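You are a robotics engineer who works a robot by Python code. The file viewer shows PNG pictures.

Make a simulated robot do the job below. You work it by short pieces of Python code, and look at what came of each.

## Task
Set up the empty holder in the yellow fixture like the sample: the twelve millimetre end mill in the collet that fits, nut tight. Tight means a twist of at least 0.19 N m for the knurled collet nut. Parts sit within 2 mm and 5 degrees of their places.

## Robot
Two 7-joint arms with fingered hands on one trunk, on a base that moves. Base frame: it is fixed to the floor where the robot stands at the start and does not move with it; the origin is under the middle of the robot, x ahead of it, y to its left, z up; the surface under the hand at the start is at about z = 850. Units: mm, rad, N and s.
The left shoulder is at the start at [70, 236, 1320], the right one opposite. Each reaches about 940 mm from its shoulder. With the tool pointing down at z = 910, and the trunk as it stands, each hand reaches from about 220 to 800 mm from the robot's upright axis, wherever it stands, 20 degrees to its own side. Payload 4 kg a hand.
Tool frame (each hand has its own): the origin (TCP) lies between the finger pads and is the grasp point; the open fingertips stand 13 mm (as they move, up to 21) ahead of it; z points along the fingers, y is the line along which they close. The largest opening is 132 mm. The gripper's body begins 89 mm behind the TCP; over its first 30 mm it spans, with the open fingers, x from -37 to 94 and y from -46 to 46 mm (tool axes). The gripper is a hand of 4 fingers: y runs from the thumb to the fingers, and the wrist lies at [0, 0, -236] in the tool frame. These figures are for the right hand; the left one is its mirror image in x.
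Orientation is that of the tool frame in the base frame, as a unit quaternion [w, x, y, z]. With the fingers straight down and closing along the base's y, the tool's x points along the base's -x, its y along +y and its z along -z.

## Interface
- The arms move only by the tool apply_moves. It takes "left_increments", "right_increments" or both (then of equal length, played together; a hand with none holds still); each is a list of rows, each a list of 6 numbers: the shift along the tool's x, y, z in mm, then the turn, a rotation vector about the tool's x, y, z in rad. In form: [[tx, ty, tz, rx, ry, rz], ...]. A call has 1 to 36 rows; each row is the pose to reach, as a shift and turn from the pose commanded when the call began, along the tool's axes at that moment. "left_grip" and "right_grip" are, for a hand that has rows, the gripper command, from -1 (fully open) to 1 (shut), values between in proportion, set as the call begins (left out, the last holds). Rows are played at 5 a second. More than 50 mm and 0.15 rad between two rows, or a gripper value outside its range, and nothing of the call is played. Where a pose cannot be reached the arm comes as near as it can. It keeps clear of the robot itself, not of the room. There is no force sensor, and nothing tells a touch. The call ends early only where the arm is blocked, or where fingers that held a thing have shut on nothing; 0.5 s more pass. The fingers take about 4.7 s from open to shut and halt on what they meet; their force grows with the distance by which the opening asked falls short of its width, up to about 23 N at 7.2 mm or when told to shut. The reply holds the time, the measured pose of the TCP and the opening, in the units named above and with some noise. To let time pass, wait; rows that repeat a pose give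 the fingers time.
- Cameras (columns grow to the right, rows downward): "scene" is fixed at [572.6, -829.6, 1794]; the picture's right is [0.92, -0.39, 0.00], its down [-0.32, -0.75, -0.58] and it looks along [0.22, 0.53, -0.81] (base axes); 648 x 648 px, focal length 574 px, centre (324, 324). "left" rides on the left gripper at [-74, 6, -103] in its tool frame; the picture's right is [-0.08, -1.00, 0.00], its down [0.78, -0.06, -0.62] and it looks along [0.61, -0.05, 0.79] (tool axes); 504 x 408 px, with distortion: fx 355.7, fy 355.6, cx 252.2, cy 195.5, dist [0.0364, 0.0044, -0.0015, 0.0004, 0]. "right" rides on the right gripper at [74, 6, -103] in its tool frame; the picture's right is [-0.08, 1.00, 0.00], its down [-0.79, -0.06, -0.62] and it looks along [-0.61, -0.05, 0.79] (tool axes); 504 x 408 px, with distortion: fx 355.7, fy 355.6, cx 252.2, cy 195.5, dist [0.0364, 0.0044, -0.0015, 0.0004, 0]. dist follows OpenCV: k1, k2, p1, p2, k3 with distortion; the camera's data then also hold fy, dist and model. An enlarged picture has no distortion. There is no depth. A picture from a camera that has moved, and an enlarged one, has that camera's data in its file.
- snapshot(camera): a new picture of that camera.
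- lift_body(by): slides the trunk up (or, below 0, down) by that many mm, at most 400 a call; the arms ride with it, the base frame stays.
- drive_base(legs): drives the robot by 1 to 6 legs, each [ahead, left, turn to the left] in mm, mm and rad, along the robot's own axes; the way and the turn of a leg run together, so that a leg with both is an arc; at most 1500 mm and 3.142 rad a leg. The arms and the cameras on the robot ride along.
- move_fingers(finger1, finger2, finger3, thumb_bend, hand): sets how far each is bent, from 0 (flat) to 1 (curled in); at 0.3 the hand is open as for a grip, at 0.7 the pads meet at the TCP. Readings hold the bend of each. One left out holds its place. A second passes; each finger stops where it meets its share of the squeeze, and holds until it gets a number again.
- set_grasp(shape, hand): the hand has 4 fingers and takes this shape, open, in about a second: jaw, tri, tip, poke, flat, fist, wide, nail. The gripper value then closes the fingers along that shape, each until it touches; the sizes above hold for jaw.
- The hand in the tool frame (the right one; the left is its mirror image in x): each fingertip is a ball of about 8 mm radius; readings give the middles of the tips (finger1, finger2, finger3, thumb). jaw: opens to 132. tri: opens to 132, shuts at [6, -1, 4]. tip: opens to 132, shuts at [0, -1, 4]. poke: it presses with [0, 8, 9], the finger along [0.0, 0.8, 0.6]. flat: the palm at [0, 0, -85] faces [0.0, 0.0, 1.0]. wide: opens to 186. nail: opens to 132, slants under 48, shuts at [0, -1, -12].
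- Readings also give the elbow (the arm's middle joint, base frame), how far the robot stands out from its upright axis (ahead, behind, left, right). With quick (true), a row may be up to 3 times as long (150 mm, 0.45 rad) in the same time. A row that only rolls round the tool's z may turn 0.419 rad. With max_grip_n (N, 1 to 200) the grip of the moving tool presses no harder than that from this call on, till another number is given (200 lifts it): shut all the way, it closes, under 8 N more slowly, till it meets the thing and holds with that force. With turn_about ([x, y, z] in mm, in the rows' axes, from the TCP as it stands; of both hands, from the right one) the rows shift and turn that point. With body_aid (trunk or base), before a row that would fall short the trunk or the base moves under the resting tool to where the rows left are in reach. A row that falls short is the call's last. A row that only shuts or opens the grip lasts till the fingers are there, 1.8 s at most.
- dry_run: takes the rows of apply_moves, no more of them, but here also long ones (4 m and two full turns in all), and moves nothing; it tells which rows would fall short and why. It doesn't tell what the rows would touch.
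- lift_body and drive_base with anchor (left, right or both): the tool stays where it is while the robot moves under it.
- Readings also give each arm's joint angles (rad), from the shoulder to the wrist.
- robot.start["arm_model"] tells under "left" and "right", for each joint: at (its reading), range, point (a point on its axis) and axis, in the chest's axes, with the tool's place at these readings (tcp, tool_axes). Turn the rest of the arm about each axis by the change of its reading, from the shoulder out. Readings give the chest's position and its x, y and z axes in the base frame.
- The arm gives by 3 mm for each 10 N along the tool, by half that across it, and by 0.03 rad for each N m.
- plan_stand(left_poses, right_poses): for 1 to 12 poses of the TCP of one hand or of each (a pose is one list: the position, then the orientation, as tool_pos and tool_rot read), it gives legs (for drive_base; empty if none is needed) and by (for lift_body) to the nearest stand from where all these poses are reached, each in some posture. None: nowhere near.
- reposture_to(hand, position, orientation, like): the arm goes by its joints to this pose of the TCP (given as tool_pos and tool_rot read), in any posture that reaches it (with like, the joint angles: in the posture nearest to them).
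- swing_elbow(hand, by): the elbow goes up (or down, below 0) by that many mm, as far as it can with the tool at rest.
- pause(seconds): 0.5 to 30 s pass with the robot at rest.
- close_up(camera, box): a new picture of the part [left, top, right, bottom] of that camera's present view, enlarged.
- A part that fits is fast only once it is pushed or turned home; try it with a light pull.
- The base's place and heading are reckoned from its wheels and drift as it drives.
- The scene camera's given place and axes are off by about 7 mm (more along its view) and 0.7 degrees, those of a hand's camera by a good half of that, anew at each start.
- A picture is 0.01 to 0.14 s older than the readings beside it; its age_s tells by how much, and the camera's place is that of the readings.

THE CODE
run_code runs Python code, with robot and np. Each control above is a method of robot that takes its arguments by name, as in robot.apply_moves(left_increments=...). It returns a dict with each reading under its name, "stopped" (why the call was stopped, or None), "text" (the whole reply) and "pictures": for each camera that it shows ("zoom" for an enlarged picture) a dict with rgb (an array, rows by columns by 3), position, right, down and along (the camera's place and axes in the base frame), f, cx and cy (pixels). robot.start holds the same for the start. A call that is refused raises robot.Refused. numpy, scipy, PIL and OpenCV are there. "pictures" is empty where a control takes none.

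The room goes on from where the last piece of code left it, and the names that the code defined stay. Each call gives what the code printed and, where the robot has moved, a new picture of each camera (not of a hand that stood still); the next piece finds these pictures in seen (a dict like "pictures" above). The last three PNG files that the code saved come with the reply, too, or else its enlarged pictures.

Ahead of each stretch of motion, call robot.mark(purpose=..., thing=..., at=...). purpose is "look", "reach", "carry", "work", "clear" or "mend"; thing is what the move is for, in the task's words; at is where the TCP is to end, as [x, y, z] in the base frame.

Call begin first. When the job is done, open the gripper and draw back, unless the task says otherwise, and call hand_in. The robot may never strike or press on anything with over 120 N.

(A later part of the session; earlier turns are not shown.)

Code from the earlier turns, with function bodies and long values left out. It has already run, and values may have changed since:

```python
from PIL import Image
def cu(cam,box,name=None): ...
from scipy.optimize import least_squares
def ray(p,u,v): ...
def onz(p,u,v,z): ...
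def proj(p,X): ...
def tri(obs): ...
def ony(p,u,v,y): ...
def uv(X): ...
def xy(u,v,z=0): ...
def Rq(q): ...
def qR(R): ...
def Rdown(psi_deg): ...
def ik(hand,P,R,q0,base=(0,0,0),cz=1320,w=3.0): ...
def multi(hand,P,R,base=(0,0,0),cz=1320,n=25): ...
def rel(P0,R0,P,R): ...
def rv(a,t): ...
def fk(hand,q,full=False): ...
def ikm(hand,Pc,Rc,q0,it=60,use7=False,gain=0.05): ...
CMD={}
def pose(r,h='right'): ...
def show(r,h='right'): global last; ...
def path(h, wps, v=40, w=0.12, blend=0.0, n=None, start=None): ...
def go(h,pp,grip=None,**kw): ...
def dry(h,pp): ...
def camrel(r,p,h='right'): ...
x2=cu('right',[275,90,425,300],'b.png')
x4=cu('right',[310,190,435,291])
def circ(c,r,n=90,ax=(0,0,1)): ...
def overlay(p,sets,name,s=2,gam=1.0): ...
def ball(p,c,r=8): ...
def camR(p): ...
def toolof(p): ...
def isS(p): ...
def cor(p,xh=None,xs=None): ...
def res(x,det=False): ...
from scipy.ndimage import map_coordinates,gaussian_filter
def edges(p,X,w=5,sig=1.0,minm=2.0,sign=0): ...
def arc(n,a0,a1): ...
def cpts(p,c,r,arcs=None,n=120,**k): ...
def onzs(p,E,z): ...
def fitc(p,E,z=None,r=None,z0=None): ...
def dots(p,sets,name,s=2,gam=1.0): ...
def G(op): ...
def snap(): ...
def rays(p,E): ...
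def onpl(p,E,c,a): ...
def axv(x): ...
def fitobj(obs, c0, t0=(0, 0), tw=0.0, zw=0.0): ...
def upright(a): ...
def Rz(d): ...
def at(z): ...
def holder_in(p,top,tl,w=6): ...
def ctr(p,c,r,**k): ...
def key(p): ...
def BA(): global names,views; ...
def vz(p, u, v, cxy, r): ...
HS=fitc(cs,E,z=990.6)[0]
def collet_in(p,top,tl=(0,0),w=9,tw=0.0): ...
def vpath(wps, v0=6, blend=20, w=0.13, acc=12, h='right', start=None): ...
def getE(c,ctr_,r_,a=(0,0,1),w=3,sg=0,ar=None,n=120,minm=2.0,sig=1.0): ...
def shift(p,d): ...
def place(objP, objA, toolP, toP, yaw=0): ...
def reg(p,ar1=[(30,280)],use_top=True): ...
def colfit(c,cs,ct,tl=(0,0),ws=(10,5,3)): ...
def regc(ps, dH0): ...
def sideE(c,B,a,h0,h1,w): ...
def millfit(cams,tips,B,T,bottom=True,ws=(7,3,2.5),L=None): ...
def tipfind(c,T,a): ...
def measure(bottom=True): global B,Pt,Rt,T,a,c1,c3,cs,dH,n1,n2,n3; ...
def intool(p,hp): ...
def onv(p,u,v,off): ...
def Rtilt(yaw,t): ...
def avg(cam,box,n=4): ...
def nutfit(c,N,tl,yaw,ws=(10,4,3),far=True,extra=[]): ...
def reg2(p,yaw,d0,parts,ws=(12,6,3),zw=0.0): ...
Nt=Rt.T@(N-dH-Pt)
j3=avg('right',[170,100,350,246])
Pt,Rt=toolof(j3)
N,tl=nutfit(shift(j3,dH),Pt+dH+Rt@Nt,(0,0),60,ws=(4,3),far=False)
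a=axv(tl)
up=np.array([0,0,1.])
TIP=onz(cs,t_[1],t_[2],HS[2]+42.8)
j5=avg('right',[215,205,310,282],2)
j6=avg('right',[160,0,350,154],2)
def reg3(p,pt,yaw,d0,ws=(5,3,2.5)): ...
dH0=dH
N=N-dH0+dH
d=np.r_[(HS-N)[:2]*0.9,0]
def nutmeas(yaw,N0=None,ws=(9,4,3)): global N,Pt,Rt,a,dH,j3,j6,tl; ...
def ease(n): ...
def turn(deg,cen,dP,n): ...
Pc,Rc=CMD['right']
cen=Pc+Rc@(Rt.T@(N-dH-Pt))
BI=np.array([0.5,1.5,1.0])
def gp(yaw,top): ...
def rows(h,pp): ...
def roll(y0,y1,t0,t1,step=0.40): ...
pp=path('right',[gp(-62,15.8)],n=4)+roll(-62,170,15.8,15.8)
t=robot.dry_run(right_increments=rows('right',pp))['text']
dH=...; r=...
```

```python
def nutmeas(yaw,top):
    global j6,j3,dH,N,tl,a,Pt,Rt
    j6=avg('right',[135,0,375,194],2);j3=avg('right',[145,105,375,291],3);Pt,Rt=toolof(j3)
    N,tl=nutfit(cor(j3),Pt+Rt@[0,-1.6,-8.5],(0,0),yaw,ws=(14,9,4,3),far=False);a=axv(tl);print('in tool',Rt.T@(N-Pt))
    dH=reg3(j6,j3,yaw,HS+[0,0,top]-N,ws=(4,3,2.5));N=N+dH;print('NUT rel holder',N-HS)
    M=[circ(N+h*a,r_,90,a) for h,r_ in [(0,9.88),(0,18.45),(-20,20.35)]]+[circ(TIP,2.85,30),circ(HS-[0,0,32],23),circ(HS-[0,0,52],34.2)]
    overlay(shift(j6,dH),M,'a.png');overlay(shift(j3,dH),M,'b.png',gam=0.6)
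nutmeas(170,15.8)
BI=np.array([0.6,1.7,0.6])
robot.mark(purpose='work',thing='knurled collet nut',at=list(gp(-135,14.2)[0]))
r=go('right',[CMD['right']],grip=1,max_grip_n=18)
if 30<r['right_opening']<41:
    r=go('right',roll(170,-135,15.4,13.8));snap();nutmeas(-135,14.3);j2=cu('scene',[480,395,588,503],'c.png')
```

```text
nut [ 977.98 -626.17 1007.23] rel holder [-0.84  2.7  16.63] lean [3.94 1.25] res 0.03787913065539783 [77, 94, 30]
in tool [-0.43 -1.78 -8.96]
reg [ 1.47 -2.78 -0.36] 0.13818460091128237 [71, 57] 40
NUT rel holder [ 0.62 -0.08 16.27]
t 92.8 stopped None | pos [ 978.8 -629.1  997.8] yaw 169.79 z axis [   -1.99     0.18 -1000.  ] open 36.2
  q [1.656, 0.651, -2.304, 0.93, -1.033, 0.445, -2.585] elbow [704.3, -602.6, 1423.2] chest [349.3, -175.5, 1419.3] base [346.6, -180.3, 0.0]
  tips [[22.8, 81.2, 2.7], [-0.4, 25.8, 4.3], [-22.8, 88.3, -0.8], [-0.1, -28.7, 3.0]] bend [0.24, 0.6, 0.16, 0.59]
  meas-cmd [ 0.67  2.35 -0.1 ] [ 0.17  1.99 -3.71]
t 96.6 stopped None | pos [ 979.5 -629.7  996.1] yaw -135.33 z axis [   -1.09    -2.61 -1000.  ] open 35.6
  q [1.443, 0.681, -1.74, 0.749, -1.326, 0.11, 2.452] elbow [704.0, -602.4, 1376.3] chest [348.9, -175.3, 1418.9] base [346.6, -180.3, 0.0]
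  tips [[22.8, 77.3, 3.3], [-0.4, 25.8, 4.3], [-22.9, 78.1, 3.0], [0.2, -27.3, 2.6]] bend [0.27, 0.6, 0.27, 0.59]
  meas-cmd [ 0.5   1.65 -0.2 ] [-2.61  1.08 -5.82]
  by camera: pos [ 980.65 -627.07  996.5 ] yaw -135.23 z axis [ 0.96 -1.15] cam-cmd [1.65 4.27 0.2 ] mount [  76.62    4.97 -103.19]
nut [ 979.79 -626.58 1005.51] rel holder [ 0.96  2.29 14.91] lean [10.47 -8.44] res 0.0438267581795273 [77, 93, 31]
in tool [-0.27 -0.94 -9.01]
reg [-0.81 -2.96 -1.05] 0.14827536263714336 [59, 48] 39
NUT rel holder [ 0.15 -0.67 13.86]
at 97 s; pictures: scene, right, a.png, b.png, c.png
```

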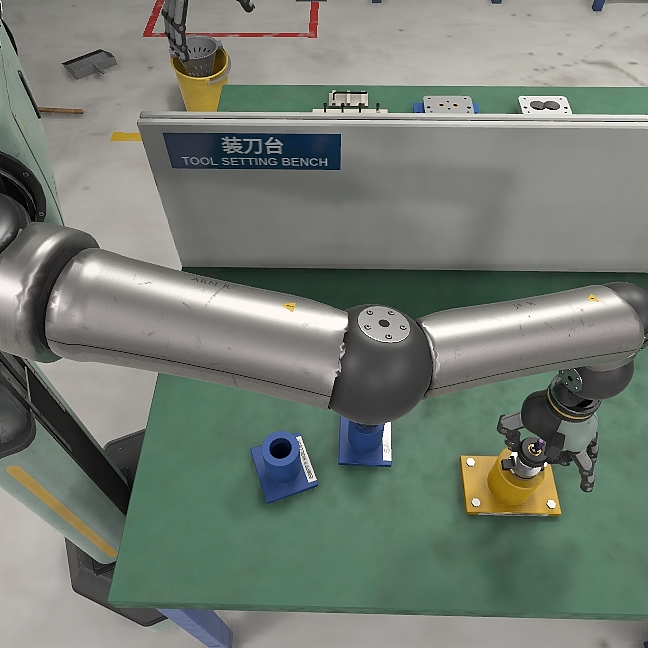

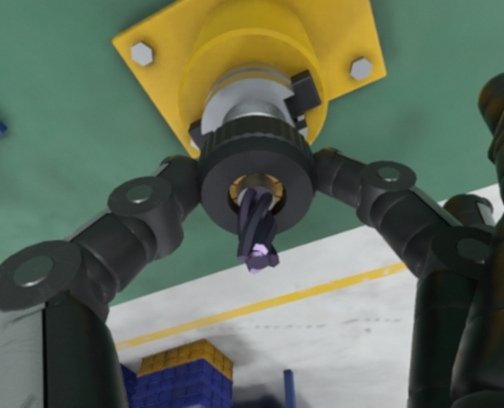

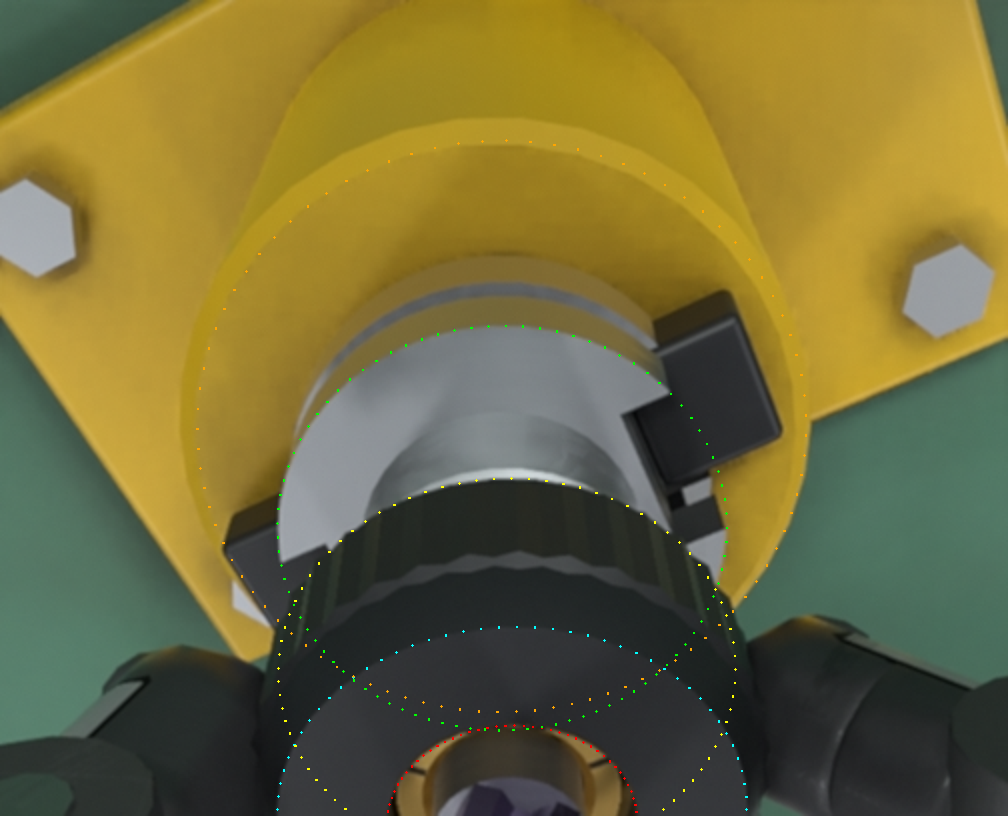

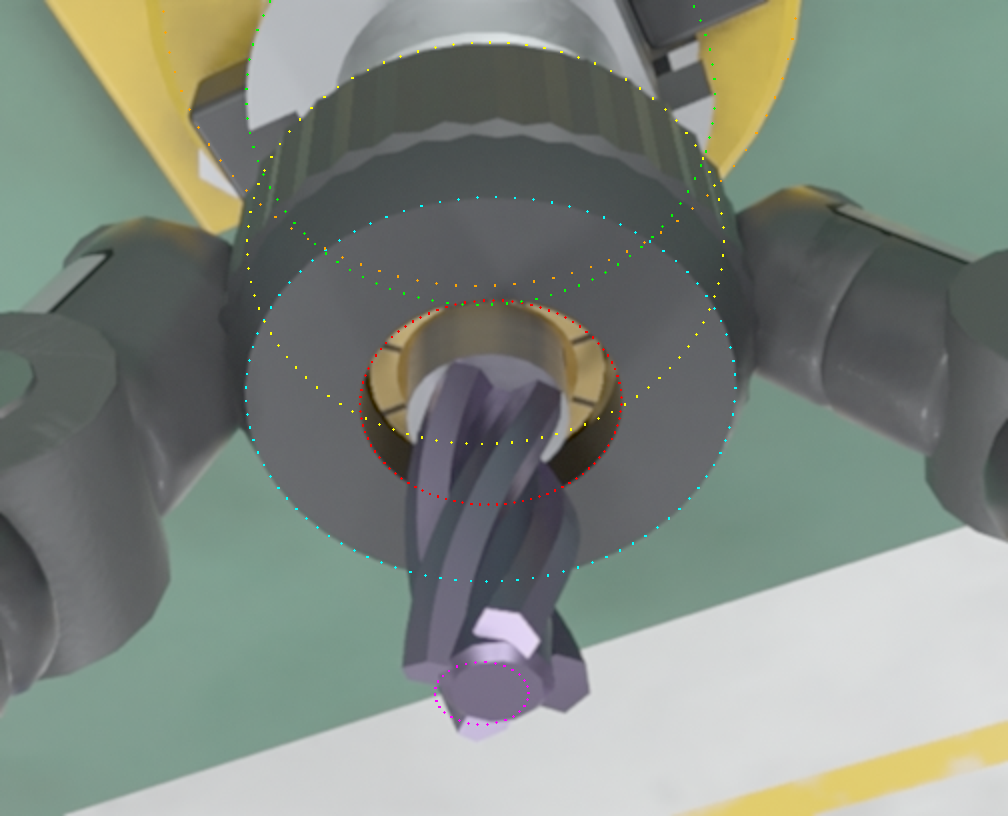

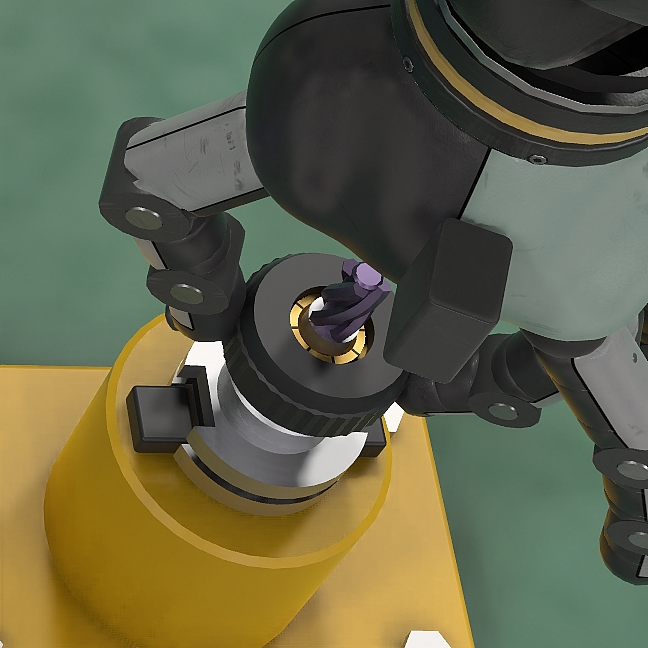

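```python
def stroke(y_from,y0,y1,top0,top1,force=18,step=0.40):
    robot.mark(purpose='reach',thing='knurled collet nut',at=list(gp(y0,top0)[0]))
    r=go('right',[CMD['right']],grip=G(51))
    assert r['right_opening']>47
    r=go('right',roll(y_from,y0,top0,top0))
    robot.mark(purpose='work',thing='knurled collet nut',at=list(gp(y1,top1)[0]))
    r=go('right',[CMD['right']],grip=1,max_grip_n=force)
    assert 30<r['right_opening']<41
    global jb;jb=avg('right',[145,105,375,291],2)
    r=go('right',roll(y0,y1,top0,top1,step));snap()
BI=np.array([0.8,1.4,0.3]);J=[(j2,j3)]
stroke(-135,170,-135,14.0,12.3)
nutmeas(-135,12.5);j2=cu('scene',[480,395,588,503],'c.png');J.append((j2,j3))
```

```text
t 98.7 stopped None | pos [ 980.4 -630.1  997.6] yaw -135.08 z axis [   1.53   -3.7  -999.99] open 51.1
  q [1.445, 0.682, -1.742, 0.75, -1.325, 0.11, 2.449] elbow [704.0, -602.4, 1376.3] chest [349.1, -175.6, 1418.8] base [346.6, -180.3, 0.0]
  tips [[23.0, 102.3, -12.0], [0.2, 33.0, 5.4], [-22.8, 102.6, -13.1], [-0.9, -35.1, 3.4]] bend [0.01, 0.55, 0.0, 0.54]
  meas-cmd [1.4  1.25 1.3 ] [-3.7  -1.53 -1.36]
t 102.4 stopped None | pos [ 978.2 -629.7  996.3] yaw 170.02 z axis [    0.17     1.99 -1000.  ] open 51.1
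  q [1.648, 0.663, -2.272, 0.934, -1.047, 0.421, -2.599] elbow [702.7, -604.5, 1419.8] chest [349.2, -175.4, 1419.0] base [346.6, -180.3, 0.0]
  tips [[23.0, 102.3, -12.0], [0.2, 33.0, 5.4], [-23.2, 102.7, -12.3], [-0.9, -35.1, 3.4]] bend [0.01, 0.55, 0.0, 0.54]
  meas-cmd [ 0.37  1.65 -0.5 ] [ 1.99 -0.17  0.28]
t 103.9 stopped None | pos [ 978.4 -629.4  996.2] yaw 170.02 z axis [   -1.82     2.17 -1000.  ] open 36.2
  q [1.648, 0.661, -2.272, 0.932, -1.049, 0.422, -2.599] elbow [704.4, -605.1, 1422.6] chest [349.2, -175.4, 1419.0] base [346.6, -180.3, 0.0]
  tips [[23.4, 93.6, -4.5], [-0.7, 24.2, 5.0], [-22.9, 93.8, -5.6], [-0.2, -28.1, 2.9]] bend [0.1, 0.6, 0.1, 0.58]
  meas-cmd [ 0.57  1.95 -0.6 ] [2.17 1.82 0.28]
t 107.5 stopped None | pos [ 978.9 -628.1  996.2] yaw -135.33 z axis [    0.76    -1.85 -1000.  ] open 35.3
  q [1.443, 0.686, -1.737, 0.756, -1.328, 0.108, 2.457] elbow [700.6, -605.7, 1373.5] chest [348.3, -175.5, 1416.6] base [346.5, -180.3, 0.0]
  tips [[23.0, 77.1, 3.8], [-0.7, 24.2, 5.0], [-22.6, 78.2, 3.3], [-0.2, -28.1, 2.9]] bend [0.27, 0.6, 0.26, 0.59]
  meas-cmd [0.1  2.95 1.1 ] [-1.85 -0.77 -5.82]
  by camera: pos [ 978.8  -628.25  996.04] yaw -135.44 z axis [-0.79  0.02] cam-cmd [-0.    2.8   0.94] mount [  73.99    6.62 -102.44]
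nut [ 978.42 -627.   1004.8 ] rel holder [-0.41  1.87 14.2 ] lean [4.07 3.43] res 0.040372749449200995 [77, 93, 31]
in tool [ 0.59 -1.16 -8.76]
reg [ 1.   -1.63 -0.36] 0.12933203514913671 [75, 48] 40
NUT rel holder [ 0.59  0.24 13.84]
at 107 s; pictures: scene, a.png, b.png, c.png
```

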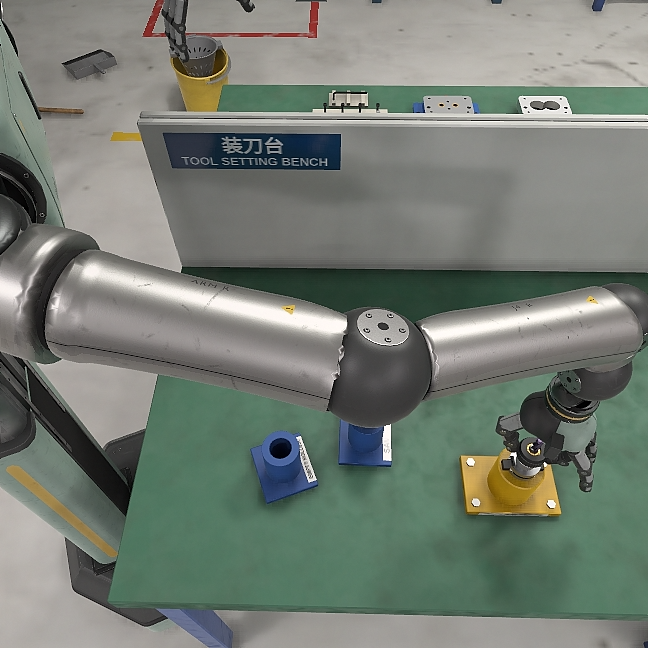

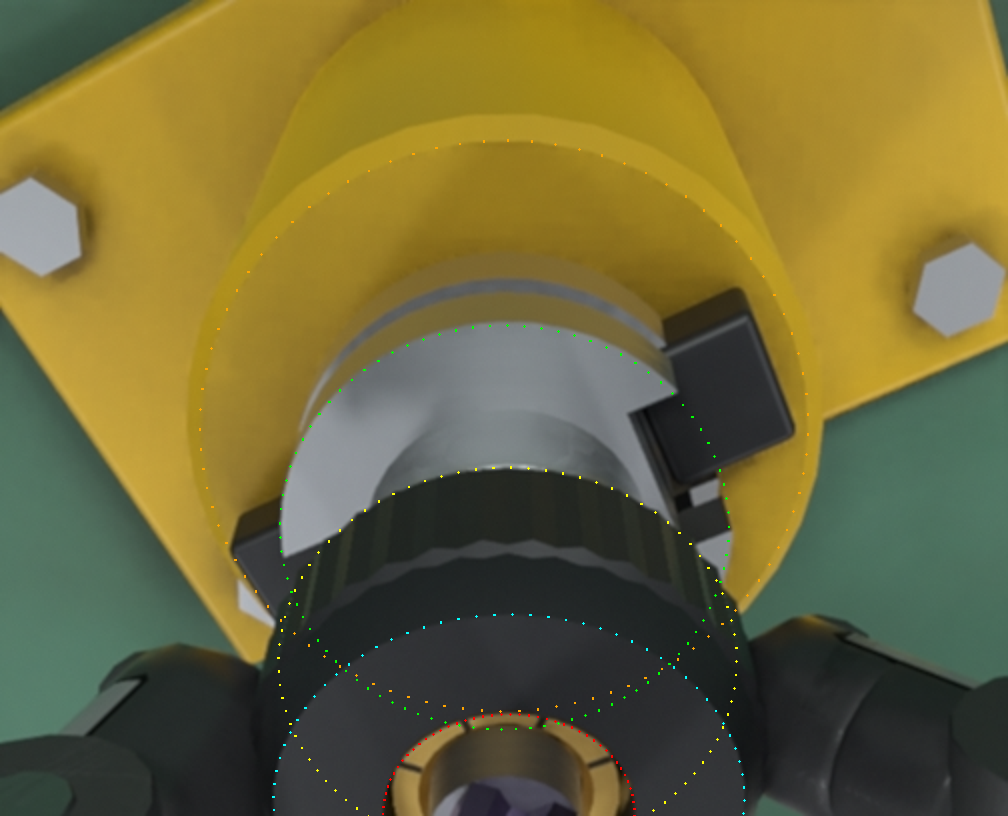

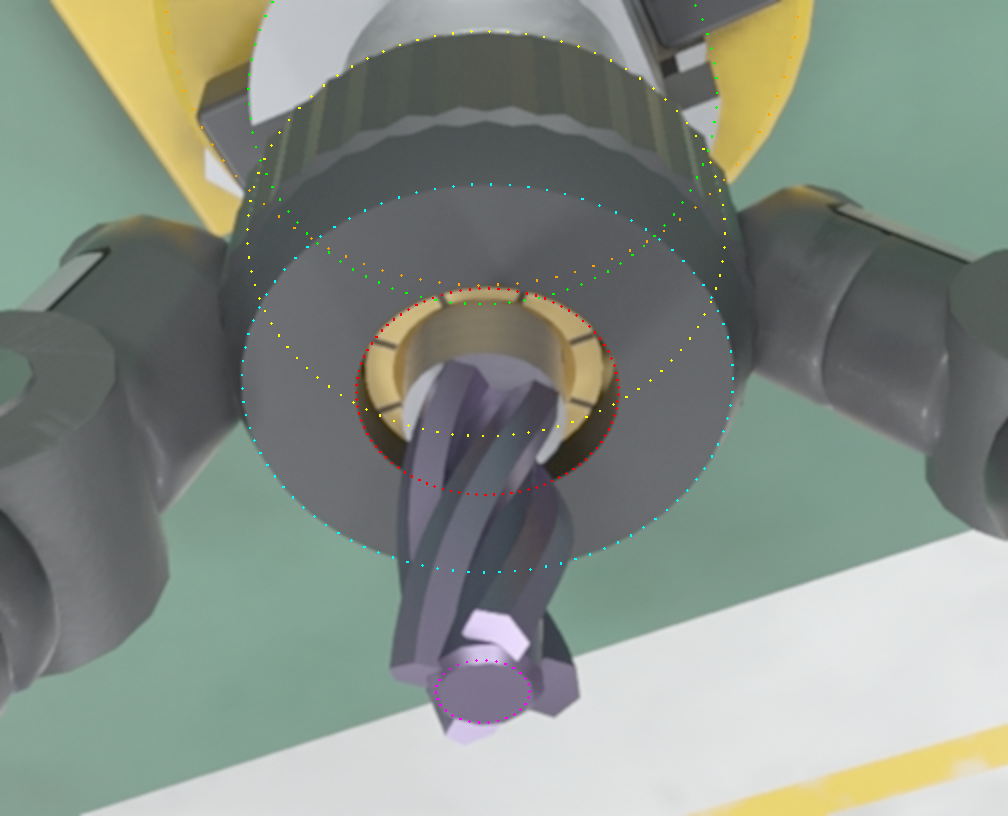

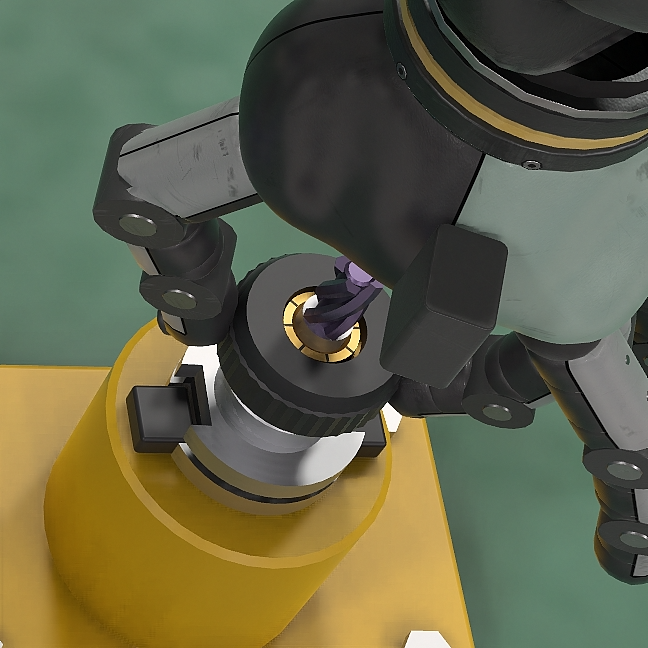

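```python
def gap(p,yaw):
    c=cor(p);Pt,Rt=toolof(p);N,tl=nutfit(c,Pt+Rt@[0,-1.6,-8.5],(0,0),yaw,ws=(14,9,4,3),far=False);a=axv(tl);near=180+yaw
    best=[]
    for h in np.arange(-6,1.6,0.1):
        ar=[(near-125,near-55),(near+55,near+125)]
        X=circ(N+h*a,8.5,120,a);Y=circ(N+h*a,9.5,120,a);m=np.any([arc(120,*k) for k in ar],0)
        g=p['rgb'][...,0]-p['rgb'][...,2]
        f=lambda X:map_coordinates(g,(proj(c,X[m])-.5)[:,::-1].T,order=1).mean()
        best.append((f(X)-f(Y),h))
    b=np.array(best);w=np.clip(b[:,0]-0.85*b[:,0].max(),0,None);print('collet top below nut top',-(w@b[:,1])/w.sum())
for _,p in J: gap(p,-135)
stroke(-135,170,-135,13.7,12.3)
nutmeas(-135,12.6);j2=cu('scene',[480,395,588,503],'c.png');J.append((j2,j3));gap(j3,-135)
```

```text
nut [ 979.79 -626.58 1005.51] rel holder [ 0.96  2.29 14.91] lean [10.47 -8.44] res 0.0438267581795273 [77, 93, 31]
collet top below nut top 3.348916325606998
nut [ 978.42 -627.   1004.8 ] rel holder [-0.41  1.87 14.2 ] lean [4.07 3.43] res 0.040372749449200995 [77, 93, 31]
collet top below nut top 2.736211283754251
t 109.2 stopped None | pos [ 978.9 -629.3  995.6] yaw -135.18 z axis [   -1.85    -0.76 -1000.  ] open 50.7
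  q [1.443, 0.686, -1.737, 0.754, -1.326, 0.108, 2.45] elbow [700.6, -605.7, 1373.5] chest [348.8, -176.0, 1416.6] base [346.6, -180.3, 0.0]
  tips [[22.7, 103.2, -12.5], [-0.4, 32.7, 4.8], [-23.1, 101.9, -12.2], [0.0, -35.4, 4.3]] bend [0.01, 0.55, 0.03, 0.55]
  meas-cmd [0.1  1.75 0.5 ] [-0.77  1.85 -3.2 ]
t 113.0 stopped None | pos [ 978.1 -629.6  996.6] yaw 170.13 z axis [    1.82    -2.17 -1000.  ] open 50.7
  q [1.655, 0.656, -2.295, 0.937, -1.033, 0.431, -2.59] elbow [705.7, -603.7, 1421.3] chest [349.1, -175.8, 1419.0] base [346.6, -180.3, 0.0]
  tips [[23.1, 102.5, -12.1], [-0.4, 32.7, 4.8], [-23.1, 101.5, -12.6], [0.0, -35.4, 4.3]] bend [0.01, 0.55, 0.01, 0.55]
  meas-cmd [0.27 1.75 0.1 ] [-2.17 -1.82  2.27]
t 114.5 stopped None | pos [ 978.4 -629.3  995.9] yaw 169.90 z axis [  -0.35   -3.98 -999.99] open 36.2
  q [1.655, 0.656, -2.295, 0.935, -1.033, 0.431, -2.587] elbow [705.6, -604.8, 1422.1] chest [349.7, -176.5, 1419.9] base [346.6, -180.3, 0.0]
  tips [[23.2, 95.3, -5.2], [-0.5, 24.8, 5.4], [-23.3, 93.6, -5.4], [-0.1, -28.9, 3.5]] bend [0.1, 0.6, 0.1, 0.58]
  meas-cmd [ 0.57  2.05 -0.6 ] [-3.99  0.35 -1.72]
t 118.1 stopped None | pos [ 979.8 -627.7  996. ] yaw -135.08 z axis [   5.23   -2.17 -999.98] open 36.2
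  q [1.436, 0.695, -1.723, 0.771, -1.323, 0.096, 2.457] elbow [697.3, -612.0, 1374.3] chest [350.1, -176.9, 1419.6] base [346.6, -180.3, 0.0]
  tips [[22.9, 84.0, 2.3], [-0.5, 24.8, 5.4], [-23.5, 79.0, 3.7], [-0.4, -28.3, 2.5]] bend [0.18, 0.6, 0.25, 0.58]
  meas-cmd [1.   3.35 0.9 ] [-2.17 -5.23 -1.36]
  by camera: pos [ 979.38 -628.57  995.96] yaw -135.12 z axis [ 5.13 -1.01] cam-cmd [0.57 2.48 0.86] mount [  73.2     6.66 -102.61]
nut [ 978.18 -627.46 1003.8 ] rel holder [-0.64  1.41 13.2 ] lean [2.09 4.15] res 0.037993784245003326 [77, 93, 31]
in tool [-0.04 -1.6  -7.85]
reg [ 1.53 -1.02  0.27] 0.09684062336886612 [75, 48] 39
NUT rel holder [ 0.89  0.39 13.47]
nut [ 978.18 -627.46 1003.8 ] rel holder [-0.64  1.41 13.2 ] lean [2.09 4.15] res 0.037993784245003326 [77, 93, 31]
collet top below nut top 1.4839924000893432
at 118 s; pictures: scene, a.png, b.png, c.png
```

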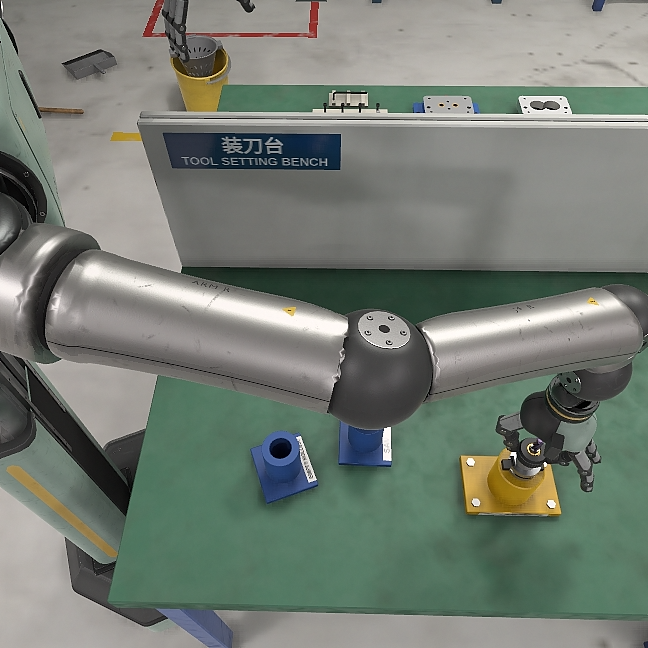

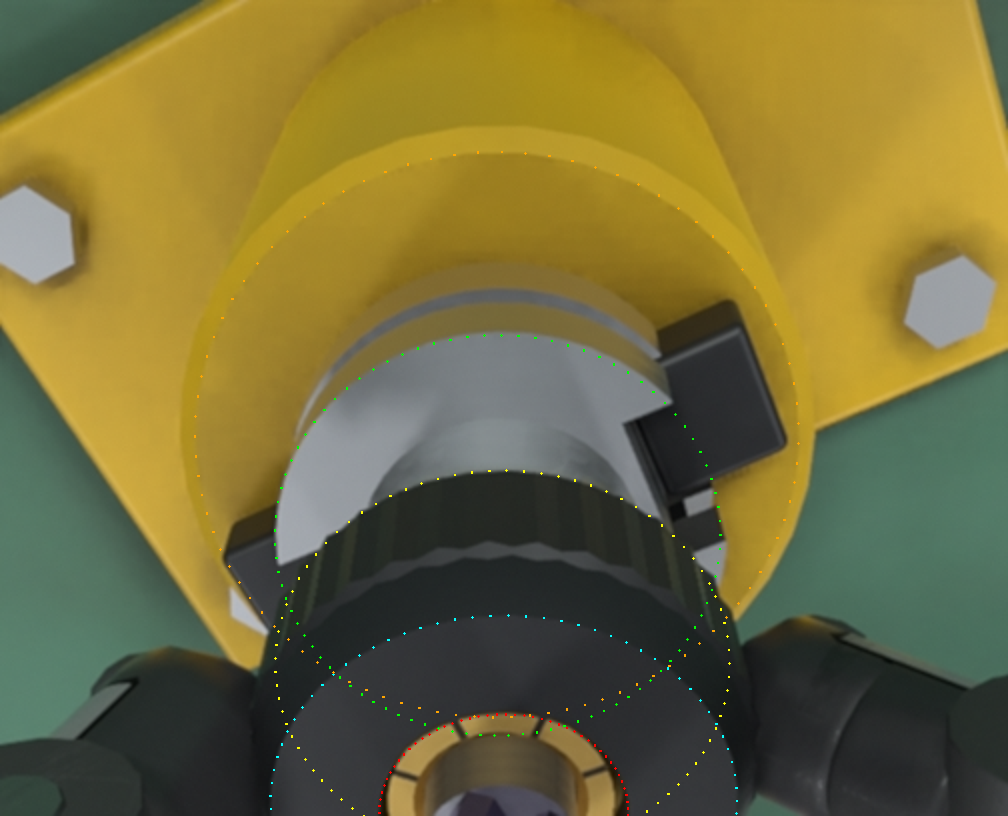

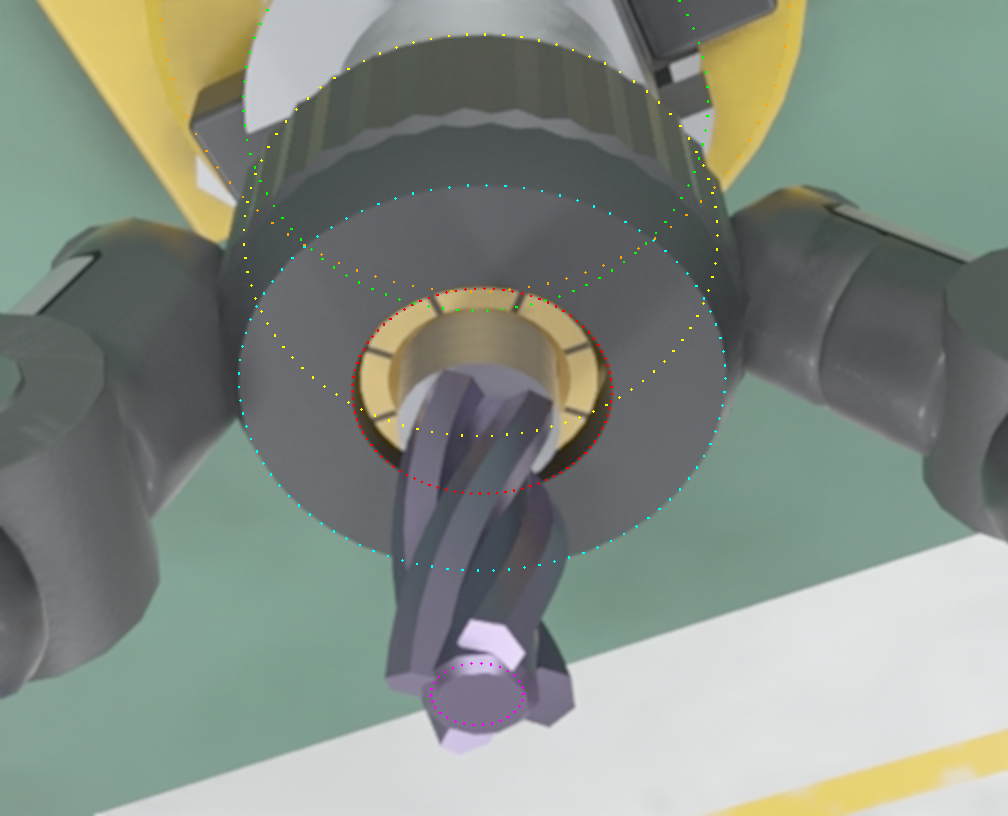

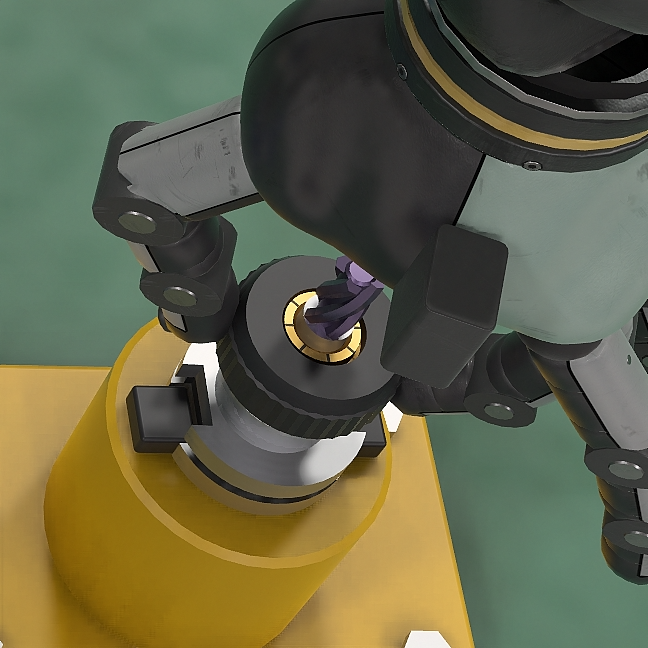

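```python
def gap2(p,N0,yaw,ws=(8,4,3)):
    c=cor(p);N,tl=nutfit(c,N0,(0,0),yaw,ws=ws,far=False);a=axv(tl);near=180+yaw
    E=getE(c,N,6.95,a,w=4,sg=1,ar=[(near-100,near+100)]);E2=getE(c,N,9.05,a,w=3,sg=-1,ar=[(near-125,near-70),(near+70,near+125)])
    s=least_squares(lambda h:np.r_[np.linalg.norm(onpl(c,E2,N+h[0]*a,a)-N-h[0]*a,axis=1)-9.05,np.linalg.norm(onpl(c,E,N+h[0]*a,a)-N-h[0]*a,axis=1)-6.95],[0.],loss='cauchy',f_scale=0.1);print('collet top above nut top',s.x)
    return N,a
Ns,as_=gap2(x4,onz(cor(x2),303,310,997.5),-19,ws=(5,3,3))
overlay(cor(x4),[circ(Ns,9.88,60,as_),circ(Ns,18.45,60,as_)],'s.png',gam=0.7)
stroke(-135,180,-150,12.4,11.0,force=200,step=0.36)
nutmeas(-150,11.2);j2=cu('scene',[480,395,588,503],'c.png');J.append((j2,j3));gap(j3,-150)
Image.open('s.png').save('s.png')
```

```text
nut [ 796.4  -454.98  998.79] rel holder [-182.42  173.89    8.19] lean [-6.92  1.18] res 0.05535370216773927 [77, 94, 30]
collet top above nut top [-0.81]
t 119.6 stopped None | pos [ 977.3 -628.5  996.6] yaw -134.97 z axis [    2.61    -1.08 -1000.  ] open 51.7
  q [1.436, 0.693, -1.724, 0.768, -1.325, 0.098, 2.45] elbow [700.4, -608.6, 1375.0] chest [349.3, -176.7, 1419.6] base [346.5, -180.3, 0.0]
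  tips [[23.7, 99.5, -8.3], [0.1, 33.6, 5.5], [-22.8, 100.6, -11.7], [-0.4, -36.3, 3.4]] bend [0.04, 0.55, 0.03, 0.54]
  meas-cmd [-1.5   2.55  1.5 ] [-1.08 -2.61  0.49]
t 123.3 stopped None | pos [ 977.5 -628.3  996.4] yaw -179.89 z axis [   -2.    -0. -1000.] open 51.7
  q [1.663, 0.654, -2.32, 0.948, -1.012, 0.443, -2.745] elbow [704.3, -607.8, 1425.5] chest [349.4, -176.6, 1419.9] base [346.6, -180.3, 0.0]
  tips [[23.4, 102.9, -12.2], [0.1, 33.6, 5.5], [-23.4, 101.5, -12.0], [-0.4, -36.3, 3.4]] bend [0.01, 0.55, 0.02, 0.54]
  meas-cmd [-0.53  3.07  1.2 ] [0. 2. 2.]
t 124.8 stopped None | pos [ 977.7 -628.8  995.9] yaw 179.89 z axis [    0.    -0. -1000.] open 35.6
  q [1.662, 0.654, -2.321, 0.944, -1.012, 0.445, -2.744] elbow [705.8, -600.4, 1424.8] chest [349.5, -176.7, 1419.9] base [346.6, -180.3, 0.0]
  tips [[23.2, 94.0, -5.0], [0.1, 25.0, 4.6], [-22.5, 94.8, -6.0], [0.1, -28.0, 3.1]] bend [0.1, 0.61, 0.1, 0.58]
  meas-cmd [-0.33  2.57  0.7 ] [ 0.  0. -2.]
t 128.6 stopped stopped in row 15 (right hand): the held thing left the tool; the commanded pose is now the measured one | pos [ 972.2 -605.   998.3] yaw -90.33 z axis [ -14.09   19.84 -999.7 ] open 1.9
  q [1.449, 0.702, -1.738, 0.85, -1.332, 0.113, 1.745] elbow [698.0, -615.4, 1380.0] chest [346.9, -175.4, 1419.1] base [346.0, -182.3, 0.003]
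  tips [[23.0, 102.4, -11.8], [0.0, -8.0, -1.2], [-23.2, 101.9, -12.2], [0.0, -20.3, 5.6]] bend [0.01, 0.77, 0.01, 0.66]
  meas-cmd [-6.38 26.22  4.5 ] [  25.35    2.46 1041.49]
t: 128.6
left_tool_pos: [783.1, 205.4, 1261.6]
left_tool_rot: [-0.109, 0.759, -0.638, 0.074]
left_opening: 131.7
left_shape: jaw
left_bend: [0.3, 0.3, 0.3, 0.3]
left_fingertips: [[-23.5, 73.7, 4.9], [-0.4, 73.9, 4.6], [22.8, 74.2, 5.2], [0.3, -76.0, 4.1]]
left_joint angles: [2.747, 1.19, -2.414, 2.267, -1.466, 0.213, -0.461]
left_elbow: [494.6, 372.9, 1546.1]
right_tool_pos: [972.2, -605.0, 998.3]
right_tool_rot: [-0.012, 0.709, 0.705, 0.002]
right_opening: 1.9
right_shape: tip
right_bend: [0.01, 0.77, 0.01, 0.66]
right_fingertips: [[23.0, 102.4, -11.8], [0.0, -8.0, -1.2], [-23.2, 101.9, -12.2], [0.0, -20.3, 5.6]]
right_joint angles: [1.449, 0.702, -1.738, 0.85, -1.332, 0.113, 1.745]
right_elbow: [698.0, -615.4, 1380.0]
right joints allow a turn about the tool's z of: [1.396, -5.061]
trunk travel left (down, up): [-899.0, 41.0]
robot x, y, heading: [346.0, -182.3, 0.003]
stands out: [740.0, 288.0, 633.0, 505.0]
chest position: [346.9, -175.4, 1419.1]
chest axes: [[1.0, 0.0013, -0.0018], [-0.0013, 1.0, -0.0013], [0.0018, 0.0013, 1.0]]
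stopped in row 15 (right hand): the held thing left the tool; the commanded pose is now the measured one
  by camera: pos [ 972.31 -604.52  997.97] yaw -90.25 z axis [-13.37  20.87] cam-cmd [-6.27 26.7   4.17] mount [  74.58    6.13 -102.34]
nut [ 971.51 -601.46 1011.28] rel holder [-7.32 27.41 20.68] lean [ -5.05 -38.19] res 0.2228428825157014 [54, 69, 28]
in tool [  3.33  -0.99 -13.23]
reg [  7.5  -28.5  -11.95] 0.21447182218419059 [22, 15] 13
NUT rel holder [ 0.19 -1.09  8.73]
nut [ 971.51 -601.46 1011.28] rel holder [-7.32 27.41 20.68] lean [ -5.05 -38.19] res 0.2228428825157014 [54, 69, 28]
collet top below nut top 4.263422483051997
at 129 s; pictures: scene, right, b.png, c.png, s.png
```

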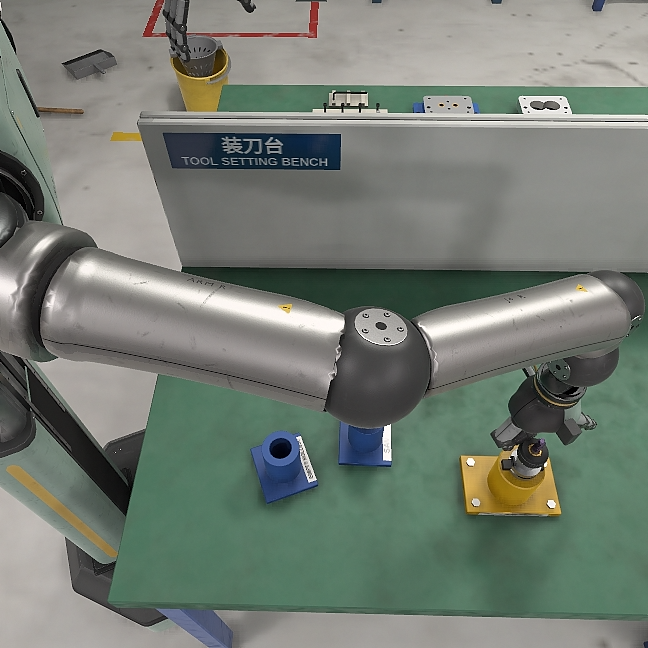

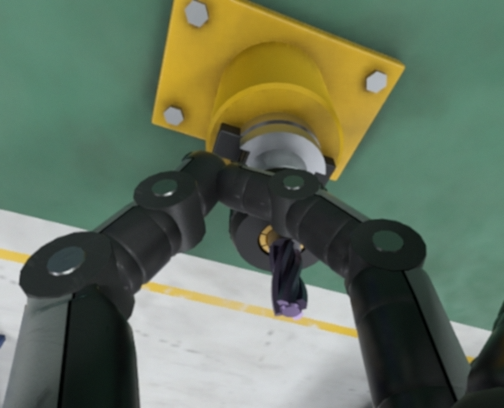

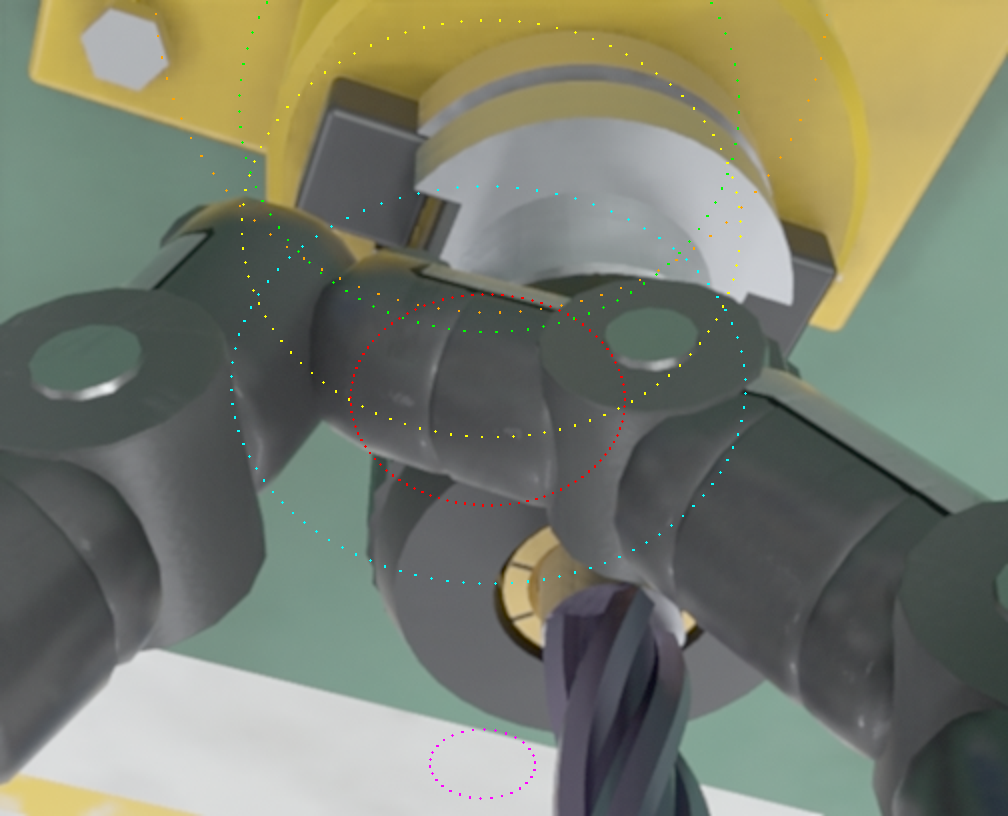

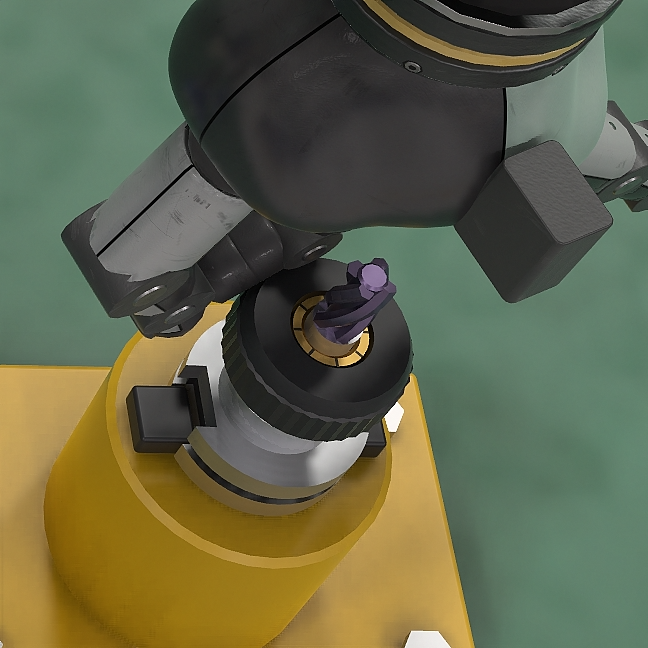

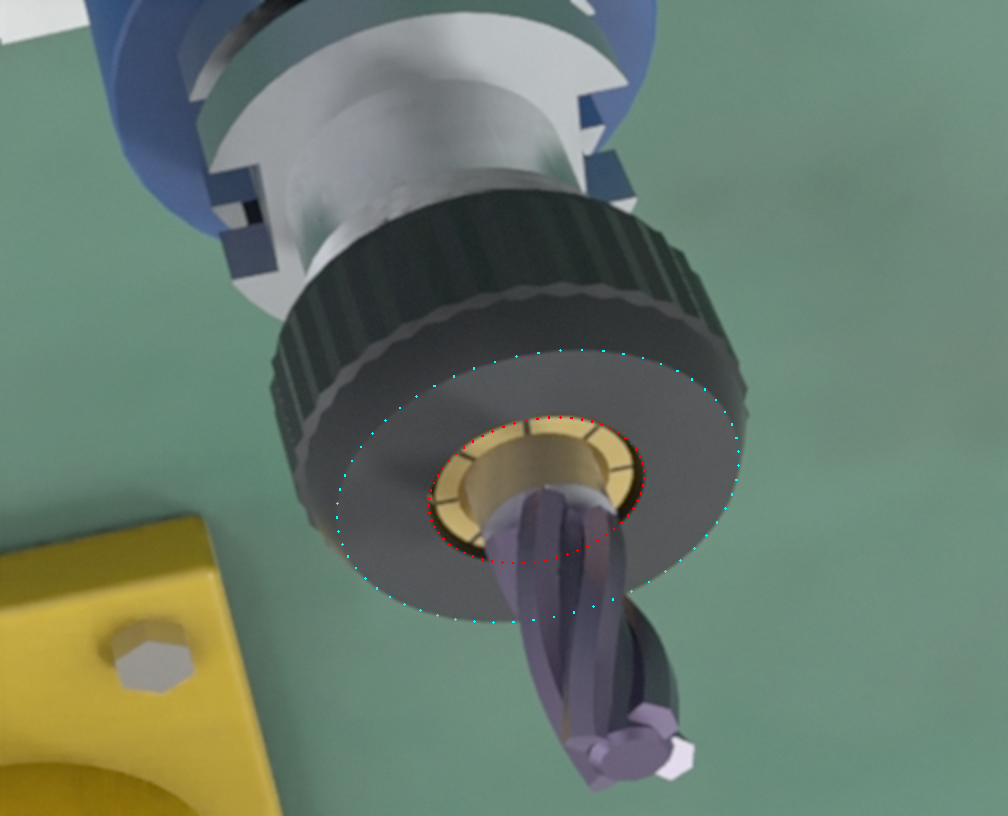

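```python
e1=avg('right',[170,90,400,330],2);e2=avg('scene',[490,405,580,495],3)
cs=cor(e2)
for z in [11,11.8]:
    n0=onz(cor(j2),332,329,HS[2]+z);E=getE(cs,n0,9.88,w=4,ar=[(130,340)],sg=1,minm=0.5);E2=getE(cs,n0,18.45,w=4,minm=0.4,sig=1.5,ar=[(110,370)]);print(z,fitc(cs,E,z=n0[2])[0]-HS,fitc(cs,E2,z=n0[2])[0]-HS)
E=getE(cs,HS-[0,0,32],23,w=6,ar=[(180,300)]);print('flange',fitobj([(cs,E,0,23)],HS-[0,0,32],(0,0),tw=1,zw=10)[0]-HS)
t_=tipfind(cs,onz(cor(j2),373,276,HS[2]+42.8),up);print('tip',onz(cs,t_[1],t_[2],HS[2]+42.8)-HS)
Pt,Rt=toolof(e1);print('holder axis in tool',Rt.T@(HS+[0,0,3]-Pt))
overlay(cor(e1),[],'a.png',gam=0.7);overlay(cs,[circ(HS-[0,0,32],23),circ(HS-[0,0,52],23)],'b.png',gam=0.8)
```

```text
11 [ 1.74 -1.08 11.  ] [ 1.92 -1.04 11.  ]
11.8 [ 1.34 -1.28 11.8 ] [ 1.5  -1.25 11.8 ]
flange [  0.63  -0.62 -32.  ]
tip [ 2.2  -1.52 42.8 ]
holder axis in tool [-24.41   6.68   3.77]
at 129 s; pictures: a.png, b.png
```

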